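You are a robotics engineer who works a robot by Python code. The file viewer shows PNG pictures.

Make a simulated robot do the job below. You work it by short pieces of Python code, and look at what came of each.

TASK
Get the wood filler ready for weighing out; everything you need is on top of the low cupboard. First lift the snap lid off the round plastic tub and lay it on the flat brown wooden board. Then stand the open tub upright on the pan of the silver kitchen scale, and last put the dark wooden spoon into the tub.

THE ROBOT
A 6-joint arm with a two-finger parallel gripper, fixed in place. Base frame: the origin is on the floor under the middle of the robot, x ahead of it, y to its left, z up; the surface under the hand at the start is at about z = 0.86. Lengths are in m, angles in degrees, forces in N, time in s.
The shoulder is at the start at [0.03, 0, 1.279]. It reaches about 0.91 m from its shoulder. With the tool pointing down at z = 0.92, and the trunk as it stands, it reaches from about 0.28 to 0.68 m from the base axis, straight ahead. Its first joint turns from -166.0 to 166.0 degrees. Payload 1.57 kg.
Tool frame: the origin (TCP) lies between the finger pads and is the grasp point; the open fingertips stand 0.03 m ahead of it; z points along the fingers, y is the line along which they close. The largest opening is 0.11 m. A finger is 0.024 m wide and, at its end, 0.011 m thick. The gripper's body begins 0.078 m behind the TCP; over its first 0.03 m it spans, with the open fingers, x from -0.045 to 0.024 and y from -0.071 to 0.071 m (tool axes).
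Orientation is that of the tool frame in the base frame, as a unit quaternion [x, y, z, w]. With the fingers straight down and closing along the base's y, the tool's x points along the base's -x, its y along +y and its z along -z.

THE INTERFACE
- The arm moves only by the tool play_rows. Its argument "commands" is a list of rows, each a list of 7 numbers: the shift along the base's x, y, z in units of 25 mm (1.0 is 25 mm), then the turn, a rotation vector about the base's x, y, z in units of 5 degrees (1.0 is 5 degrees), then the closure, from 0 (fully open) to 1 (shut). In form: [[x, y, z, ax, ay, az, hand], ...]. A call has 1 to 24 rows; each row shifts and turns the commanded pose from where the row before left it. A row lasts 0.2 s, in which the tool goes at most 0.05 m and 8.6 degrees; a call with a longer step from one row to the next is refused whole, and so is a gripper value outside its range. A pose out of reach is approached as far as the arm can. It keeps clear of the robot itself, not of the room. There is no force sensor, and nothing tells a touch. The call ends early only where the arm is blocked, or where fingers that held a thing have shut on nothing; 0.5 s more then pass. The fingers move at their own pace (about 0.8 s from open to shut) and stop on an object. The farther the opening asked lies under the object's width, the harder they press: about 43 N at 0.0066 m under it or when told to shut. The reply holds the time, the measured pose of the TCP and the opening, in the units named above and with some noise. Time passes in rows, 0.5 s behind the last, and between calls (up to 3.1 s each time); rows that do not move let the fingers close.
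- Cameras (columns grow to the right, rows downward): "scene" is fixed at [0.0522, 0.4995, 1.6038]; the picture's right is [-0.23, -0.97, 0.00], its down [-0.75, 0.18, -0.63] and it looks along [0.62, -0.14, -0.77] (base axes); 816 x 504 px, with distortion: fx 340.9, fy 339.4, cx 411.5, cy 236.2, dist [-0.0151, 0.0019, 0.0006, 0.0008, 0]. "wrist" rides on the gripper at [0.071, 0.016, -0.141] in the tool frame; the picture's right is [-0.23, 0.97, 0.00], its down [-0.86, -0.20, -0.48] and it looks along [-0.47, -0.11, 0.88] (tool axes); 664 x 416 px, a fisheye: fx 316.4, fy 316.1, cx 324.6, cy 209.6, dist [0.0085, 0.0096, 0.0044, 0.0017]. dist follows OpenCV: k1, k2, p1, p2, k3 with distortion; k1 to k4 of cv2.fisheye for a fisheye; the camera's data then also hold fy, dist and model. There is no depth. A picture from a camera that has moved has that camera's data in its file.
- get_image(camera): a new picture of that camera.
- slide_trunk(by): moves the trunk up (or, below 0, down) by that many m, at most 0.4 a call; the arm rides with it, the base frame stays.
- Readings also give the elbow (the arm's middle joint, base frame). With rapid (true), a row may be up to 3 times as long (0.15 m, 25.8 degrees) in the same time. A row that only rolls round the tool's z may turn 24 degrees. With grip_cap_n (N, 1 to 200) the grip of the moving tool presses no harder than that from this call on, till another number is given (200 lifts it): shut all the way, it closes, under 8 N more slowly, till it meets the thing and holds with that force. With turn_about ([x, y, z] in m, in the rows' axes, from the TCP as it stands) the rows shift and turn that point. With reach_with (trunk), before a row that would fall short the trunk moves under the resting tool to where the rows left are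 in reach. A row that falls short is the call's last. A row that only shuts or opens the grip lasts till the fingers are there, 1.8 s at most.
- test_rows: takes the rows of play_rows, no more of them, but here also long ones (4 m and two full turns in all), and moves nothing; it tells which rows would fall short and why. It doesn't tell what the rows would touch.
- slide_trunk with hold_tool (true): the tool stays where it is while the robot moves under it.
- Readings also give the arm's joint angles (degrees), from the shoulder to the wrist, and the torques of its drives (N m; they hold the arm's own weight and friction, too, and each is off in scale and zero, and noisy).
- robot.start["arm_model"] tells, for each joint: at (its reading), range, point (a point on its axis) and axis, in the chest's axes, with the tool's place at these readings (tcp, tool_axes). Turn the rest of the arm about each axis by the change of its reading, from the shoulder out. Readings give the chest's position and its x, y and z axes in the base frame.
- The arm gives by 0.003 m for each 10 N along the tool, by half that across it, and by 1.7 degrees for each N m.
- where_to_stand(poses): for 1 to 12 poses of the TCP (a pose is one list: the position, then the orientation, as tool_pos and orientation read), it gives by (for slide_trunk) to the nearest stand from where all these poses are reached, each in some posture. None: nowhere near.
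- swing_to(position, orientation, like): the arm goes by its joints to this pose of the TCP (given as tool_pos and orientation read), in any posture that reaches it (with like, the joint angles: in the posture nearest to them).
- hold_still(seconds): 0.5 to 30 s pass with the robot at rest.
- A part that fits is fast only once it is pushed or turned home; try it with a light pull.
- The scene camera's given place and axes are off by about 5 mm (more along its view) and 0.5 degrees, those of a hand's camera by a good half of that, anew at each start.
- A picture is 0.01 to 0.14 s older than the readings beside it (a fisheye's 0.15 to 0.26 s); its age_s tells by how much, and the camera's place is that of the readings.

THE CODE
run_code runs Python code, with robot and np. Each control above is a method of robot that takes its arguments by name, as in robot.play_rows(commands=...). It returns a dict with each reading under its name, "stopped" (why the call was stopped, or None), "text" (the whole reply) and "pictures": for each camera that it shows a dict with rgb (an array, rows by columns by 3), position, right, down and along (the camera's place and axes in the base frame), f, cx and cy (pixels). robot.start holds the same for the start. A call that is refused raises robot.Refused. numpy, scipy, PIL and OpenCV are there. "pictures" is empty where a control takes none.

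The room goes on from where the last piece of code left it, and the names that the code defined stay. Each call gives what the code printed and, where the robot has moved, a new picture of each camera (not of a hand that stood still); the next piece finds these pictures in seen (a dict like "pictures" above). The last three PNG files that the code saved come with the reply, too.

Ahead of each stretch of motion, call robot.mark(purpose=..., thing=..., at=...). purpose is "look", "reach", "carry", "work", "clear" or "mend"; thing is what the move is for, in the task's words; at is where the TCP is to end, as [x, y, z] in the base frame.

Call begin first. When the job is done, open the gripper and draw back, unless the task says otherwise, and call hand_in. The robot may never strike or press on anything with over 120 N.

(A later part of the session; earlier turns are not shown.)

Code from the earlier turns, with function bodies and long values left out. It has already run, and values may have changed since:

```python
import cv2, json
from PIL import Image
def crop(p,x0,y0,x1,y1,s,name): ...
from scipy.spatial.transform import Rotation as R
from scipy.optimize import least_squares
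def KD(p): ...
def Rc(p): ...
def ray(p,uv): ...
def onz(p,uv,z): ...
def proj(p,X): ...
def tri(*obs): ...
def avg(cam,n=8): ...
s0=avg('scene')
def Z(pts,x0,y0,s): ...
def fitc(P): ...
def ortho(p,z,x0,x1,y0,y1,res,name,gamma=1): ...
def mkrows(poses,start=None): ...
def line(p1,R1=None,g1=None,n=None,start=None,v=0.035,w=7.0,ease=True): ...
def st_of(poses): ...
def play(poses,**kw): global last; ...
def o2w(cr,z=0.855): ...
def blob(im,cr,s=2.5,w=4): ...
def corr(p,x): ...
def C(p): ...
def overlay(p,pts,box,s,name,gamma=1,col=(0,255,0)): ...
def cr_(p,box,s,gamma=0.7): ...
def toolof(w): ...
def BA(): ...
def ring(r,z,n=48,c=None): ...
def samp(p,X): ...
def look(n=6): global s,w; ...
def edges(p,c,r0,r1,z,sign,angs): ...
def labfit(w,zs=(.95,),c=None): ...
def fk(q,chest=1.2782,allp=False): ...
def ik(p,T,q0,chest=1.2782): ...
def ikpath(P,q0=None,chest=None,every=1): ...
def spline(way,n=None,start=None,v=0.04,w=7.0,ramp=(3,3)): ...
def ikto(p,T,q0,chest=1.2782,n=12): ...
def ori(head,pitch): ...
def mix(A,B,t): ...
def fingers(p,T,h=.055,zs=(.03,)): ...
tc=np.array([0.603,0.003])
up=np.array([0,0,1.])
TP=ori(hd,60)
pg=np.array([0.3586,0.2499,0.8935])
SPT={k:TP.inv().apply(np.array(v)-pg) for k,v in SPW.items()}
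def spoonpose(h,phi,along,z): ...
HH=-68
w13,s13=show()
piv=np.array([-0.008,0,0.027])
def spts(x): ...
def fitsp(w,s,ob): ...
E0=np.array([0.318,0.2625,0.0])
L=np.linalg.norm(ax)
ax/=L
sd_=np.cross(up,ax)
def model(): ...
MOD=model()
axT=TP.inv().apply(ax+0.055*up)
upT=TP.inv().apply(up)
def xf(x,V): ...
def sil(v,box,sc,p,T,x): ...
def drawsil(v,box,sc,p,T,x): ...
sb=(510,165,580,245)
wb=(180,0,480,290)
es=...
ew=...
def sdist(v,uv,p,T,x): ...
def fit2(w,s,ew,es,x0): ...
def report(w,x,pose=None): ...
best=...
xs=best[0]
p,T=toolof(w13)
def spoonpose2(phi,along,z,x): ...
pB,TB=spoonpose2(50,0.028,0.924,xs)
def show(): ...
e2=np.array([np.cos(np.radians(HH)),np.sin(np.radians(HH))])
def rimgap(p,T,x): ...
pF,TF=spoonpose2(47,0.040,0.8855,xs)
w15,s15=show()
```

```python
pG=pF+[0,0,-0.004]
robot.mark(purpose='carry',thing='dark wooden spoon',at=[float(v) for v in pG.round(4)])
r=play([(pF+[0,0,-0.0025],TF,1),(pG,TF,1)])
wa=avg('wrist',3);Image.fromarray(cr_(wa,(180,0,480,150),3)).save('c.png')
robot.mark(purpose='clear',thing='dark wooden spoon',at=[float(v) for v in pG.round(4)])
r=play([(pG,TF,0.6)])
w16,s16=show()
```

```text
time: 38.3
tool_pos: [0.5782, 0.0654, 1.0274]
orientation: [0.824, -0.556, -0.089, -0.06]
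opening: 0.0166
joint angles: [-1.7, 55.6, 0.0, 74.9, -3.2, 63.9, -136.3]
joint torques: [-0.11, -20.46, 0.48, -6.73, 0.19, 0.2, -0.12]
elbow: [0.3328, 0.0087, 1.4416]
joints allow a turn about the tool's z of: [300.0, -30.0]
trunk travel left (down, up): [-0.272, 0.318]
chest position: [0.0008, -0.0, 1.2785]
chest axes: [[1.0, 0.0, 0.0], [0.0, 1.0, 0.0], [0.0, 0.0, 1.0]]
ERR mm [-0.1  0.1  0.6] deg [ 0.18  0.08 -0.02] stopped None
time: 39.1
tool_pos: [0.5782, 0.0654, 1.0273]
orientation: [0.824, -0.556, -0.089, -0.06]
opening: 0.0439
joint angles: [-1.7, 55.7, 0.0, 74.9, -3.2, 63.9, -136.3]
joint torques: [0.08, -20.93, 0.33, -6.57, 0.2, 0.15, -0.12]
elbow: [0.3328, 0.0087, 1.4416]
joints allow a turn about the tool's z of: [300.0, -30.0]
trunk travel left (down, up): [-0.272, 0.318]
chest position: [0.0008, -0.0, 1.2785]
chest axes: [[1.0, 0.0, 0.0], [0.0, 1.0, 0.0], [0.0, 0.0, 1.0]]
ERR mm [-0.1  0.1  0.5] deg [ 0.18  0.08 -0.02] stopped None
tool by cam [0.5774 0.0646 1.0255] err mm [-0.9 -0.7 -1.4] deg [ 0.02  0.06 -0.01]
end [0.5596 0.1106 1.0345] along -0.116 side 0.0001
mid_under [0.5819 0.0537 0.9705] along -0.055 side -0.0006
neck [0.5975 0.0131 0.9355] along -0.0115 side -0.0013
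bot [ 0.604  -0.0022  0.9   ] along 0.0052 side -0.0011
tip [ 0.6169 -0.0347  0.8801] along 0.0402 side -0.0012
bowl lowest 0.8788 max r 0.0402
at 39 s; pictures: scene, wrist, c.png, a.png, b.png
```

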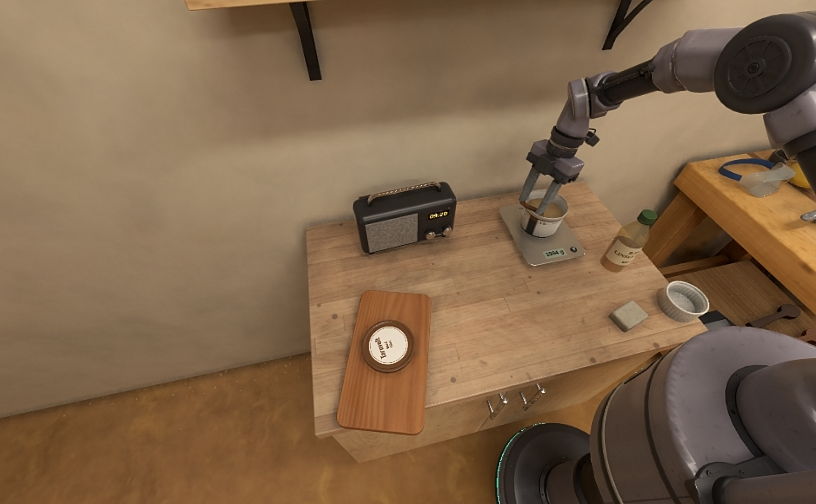

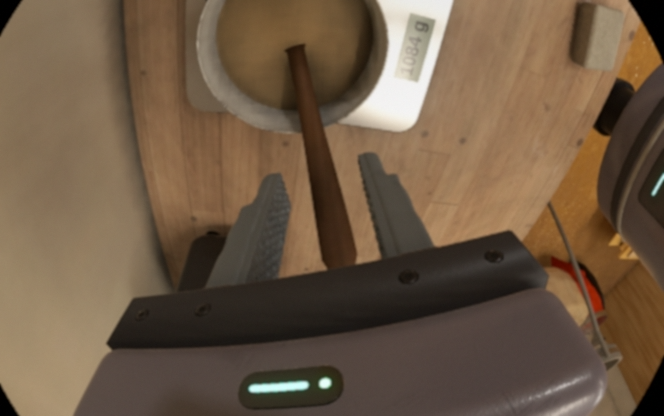

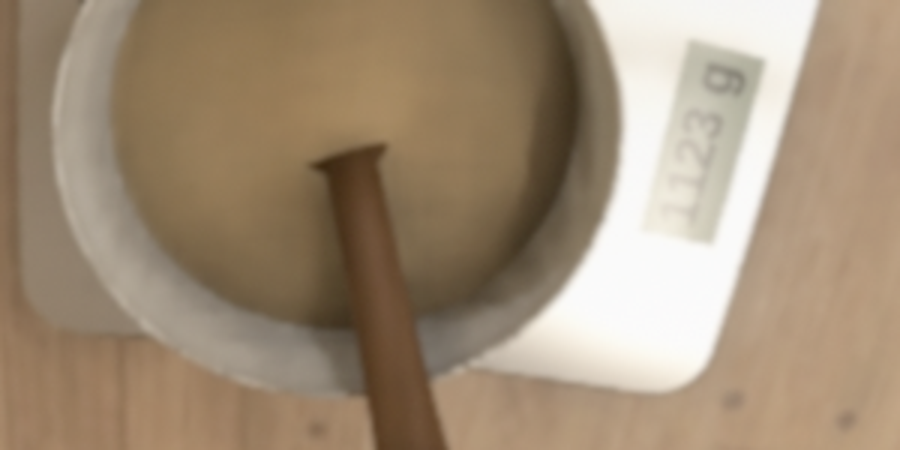

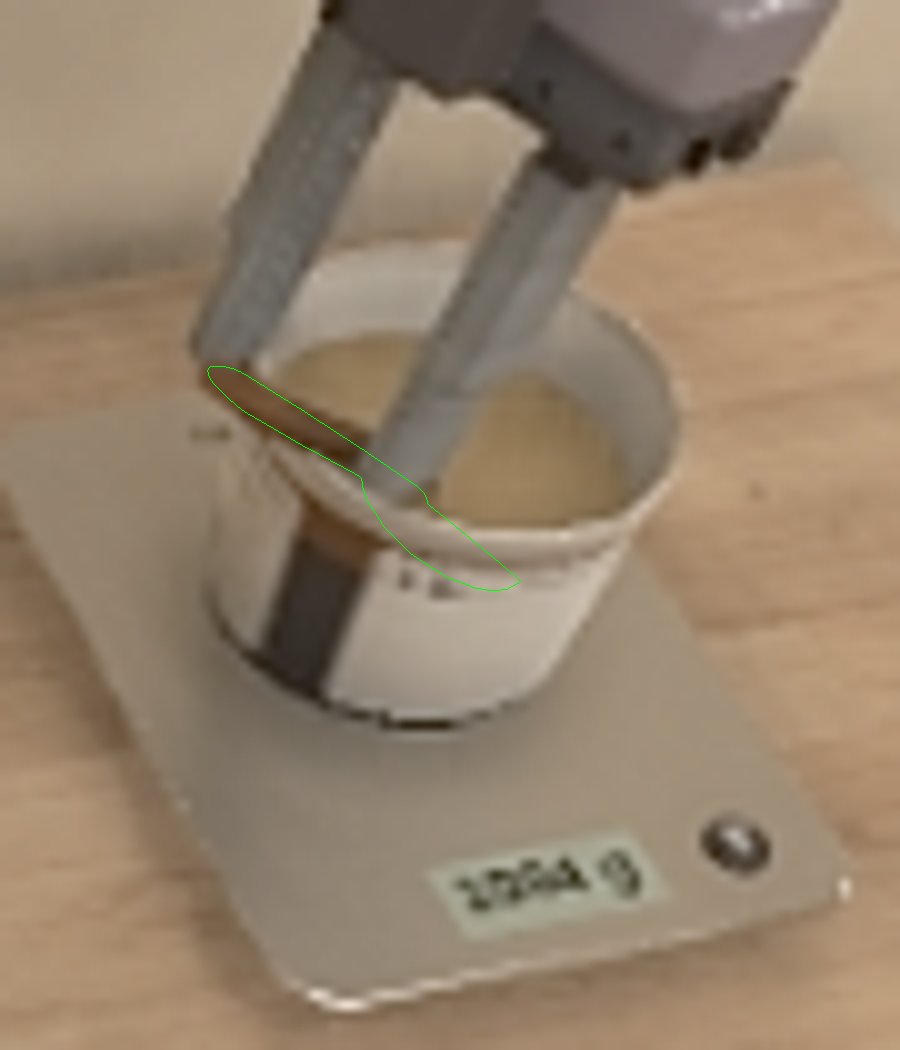

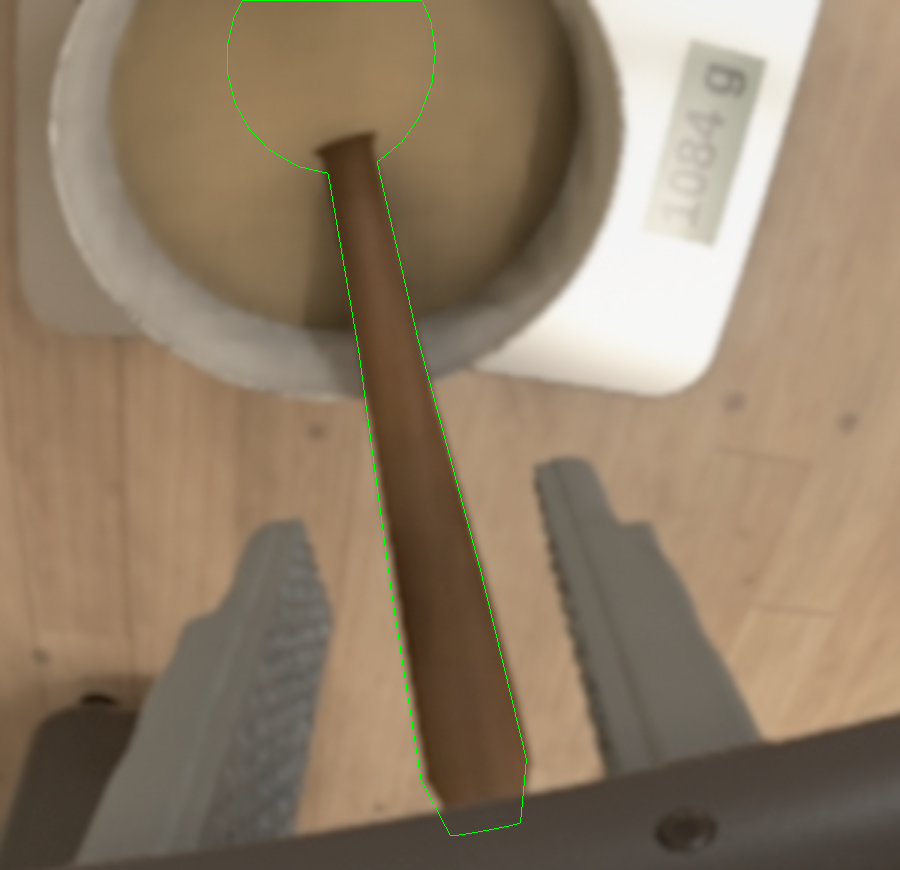

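```python
end=np.array([0.47,0.035,1.135])
P=spline([(pG+[0,-0.005,0.045],TF,0.3),(pG+[-0.03,-0.015,0.085],TF,0.0),(end,TF,0.0)],ramp=(2,2),v=0.035)
t=robot.test_rows(commands=mkrows(P))['text'];print(t);assert 'every row is in reach' in t
robot.mark(purpose='clear',thing='dark wooden spoon',at=[float(v) for v in end])
r=play(P)
w17,s17=look()
box=(300,165,720,445)
Image.fromarray(np.vstack([cr_(s0,box,2,1),cr_(s17,box,2,1)])).save('a.png')
Image.fromarray(cr_(s17,(490,170,600,275),9,.8)).save('b.png')
```

```text
every row is in reach
time: 41.2
tool_pos: [0.47, 0.0337, 1.1347]
orientation: [0.824, -0.557, -0.087, -0.059]
opening: 0.1093
joint angles: [1.6, 29.5, 0.0, 103.1, -2.8, 62.1, -139.1]
joint torques: [-0.67, -15.06, 0.17, -6.34, 0.17, 0.16, -0.1]
elbow: [0.2305, -0.0079, 1.5594]
joints allow a turn about the tool's z of: [310.0, -30.0]
trunk travel left (down, up): [-0.272, 0.318]
chest position: [0.0008, 0.0001, 1.2784]
chest axes: [[1.0, 0.0, 0.0], [0.0, 1.0, -0.0001], [0.0, 0.0001, 1.0]]
ERR mm [-0.  -1.3 -0.3] deg [-0.05 -0.04 -0.12] stopped None
tool by cam [0.4694 0.0356 1.1327] err mm [-0.6  0.6 -2.3] deg [-0.05 -0.13 -0.09]
at 41 s; pictures: scene, wrist, a.png, b.png
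```

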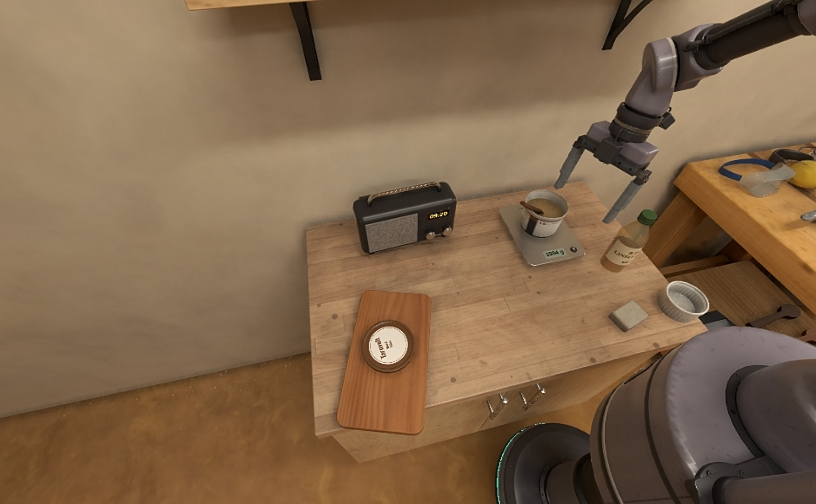

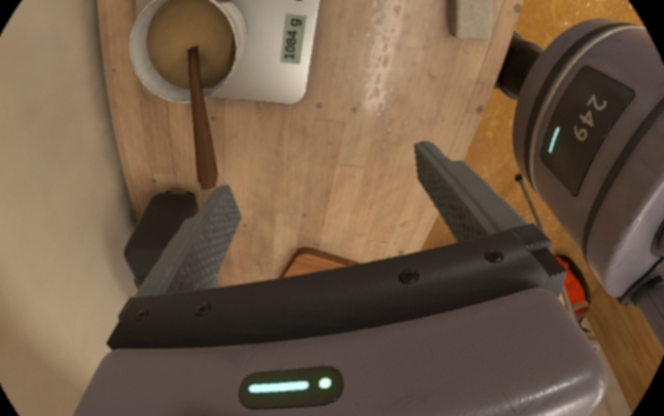

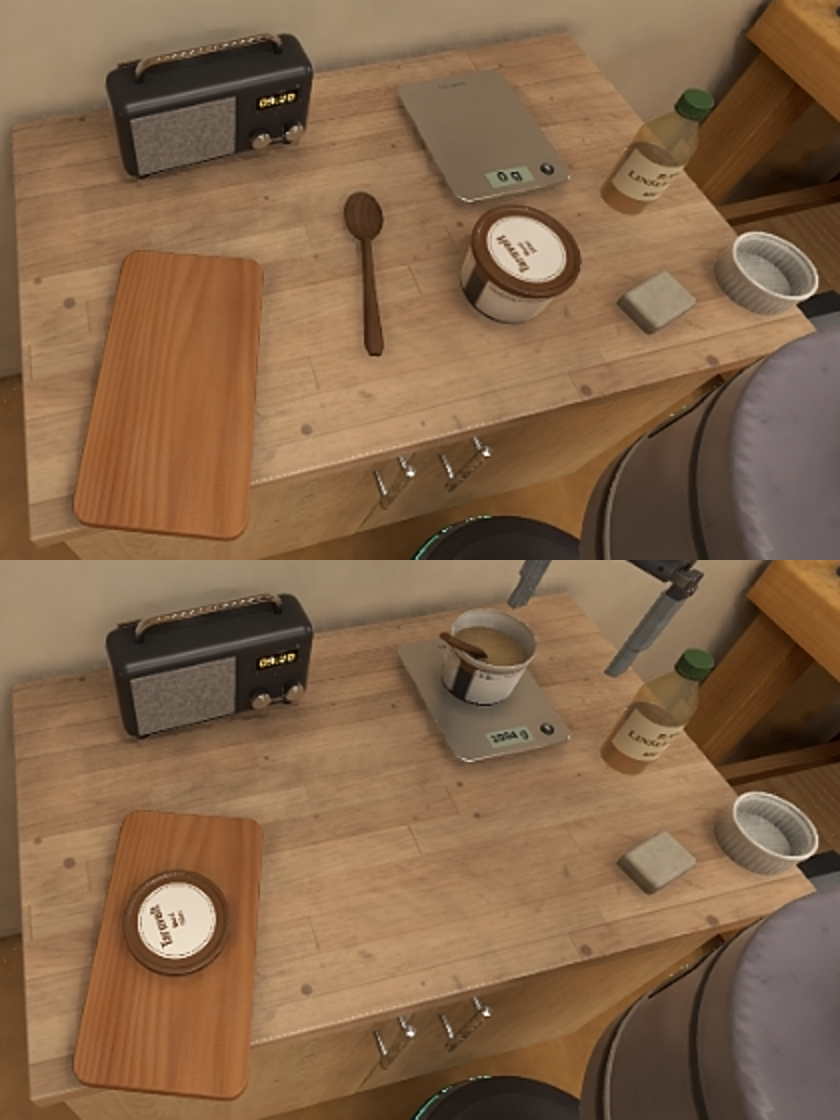

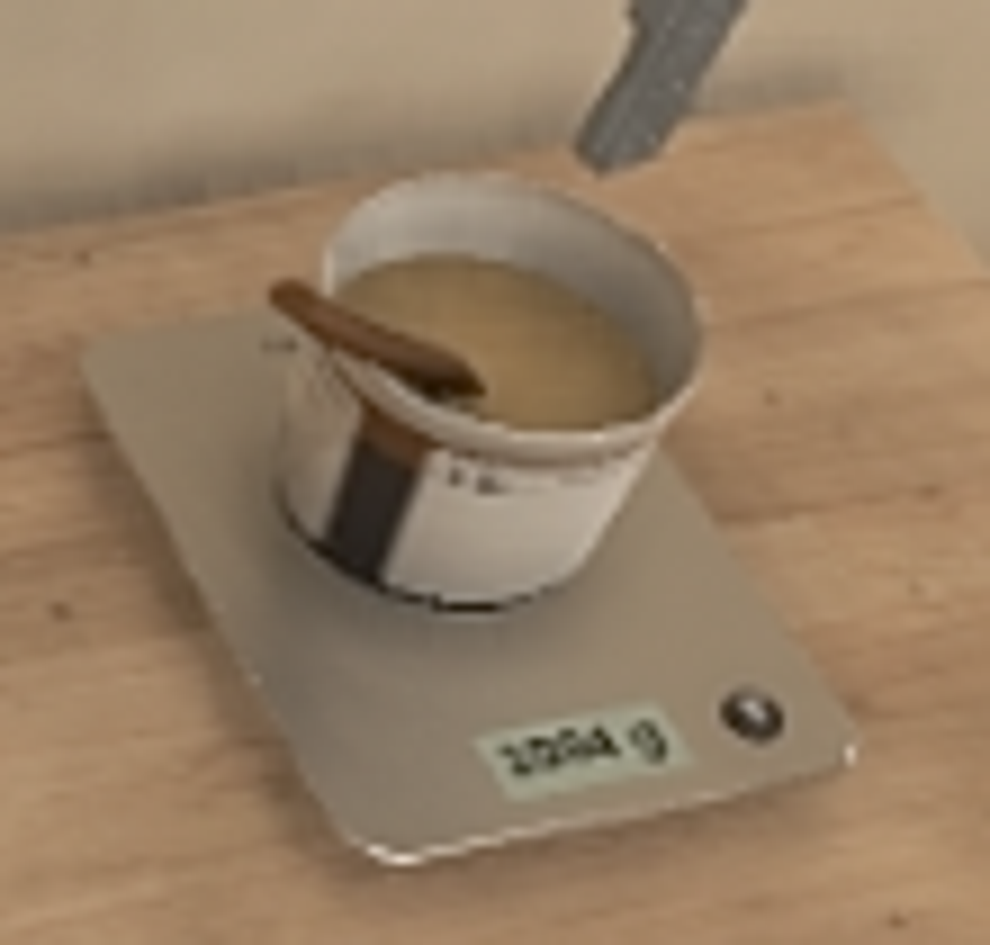

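Request:
hand_in()

```text
Handed in.
```

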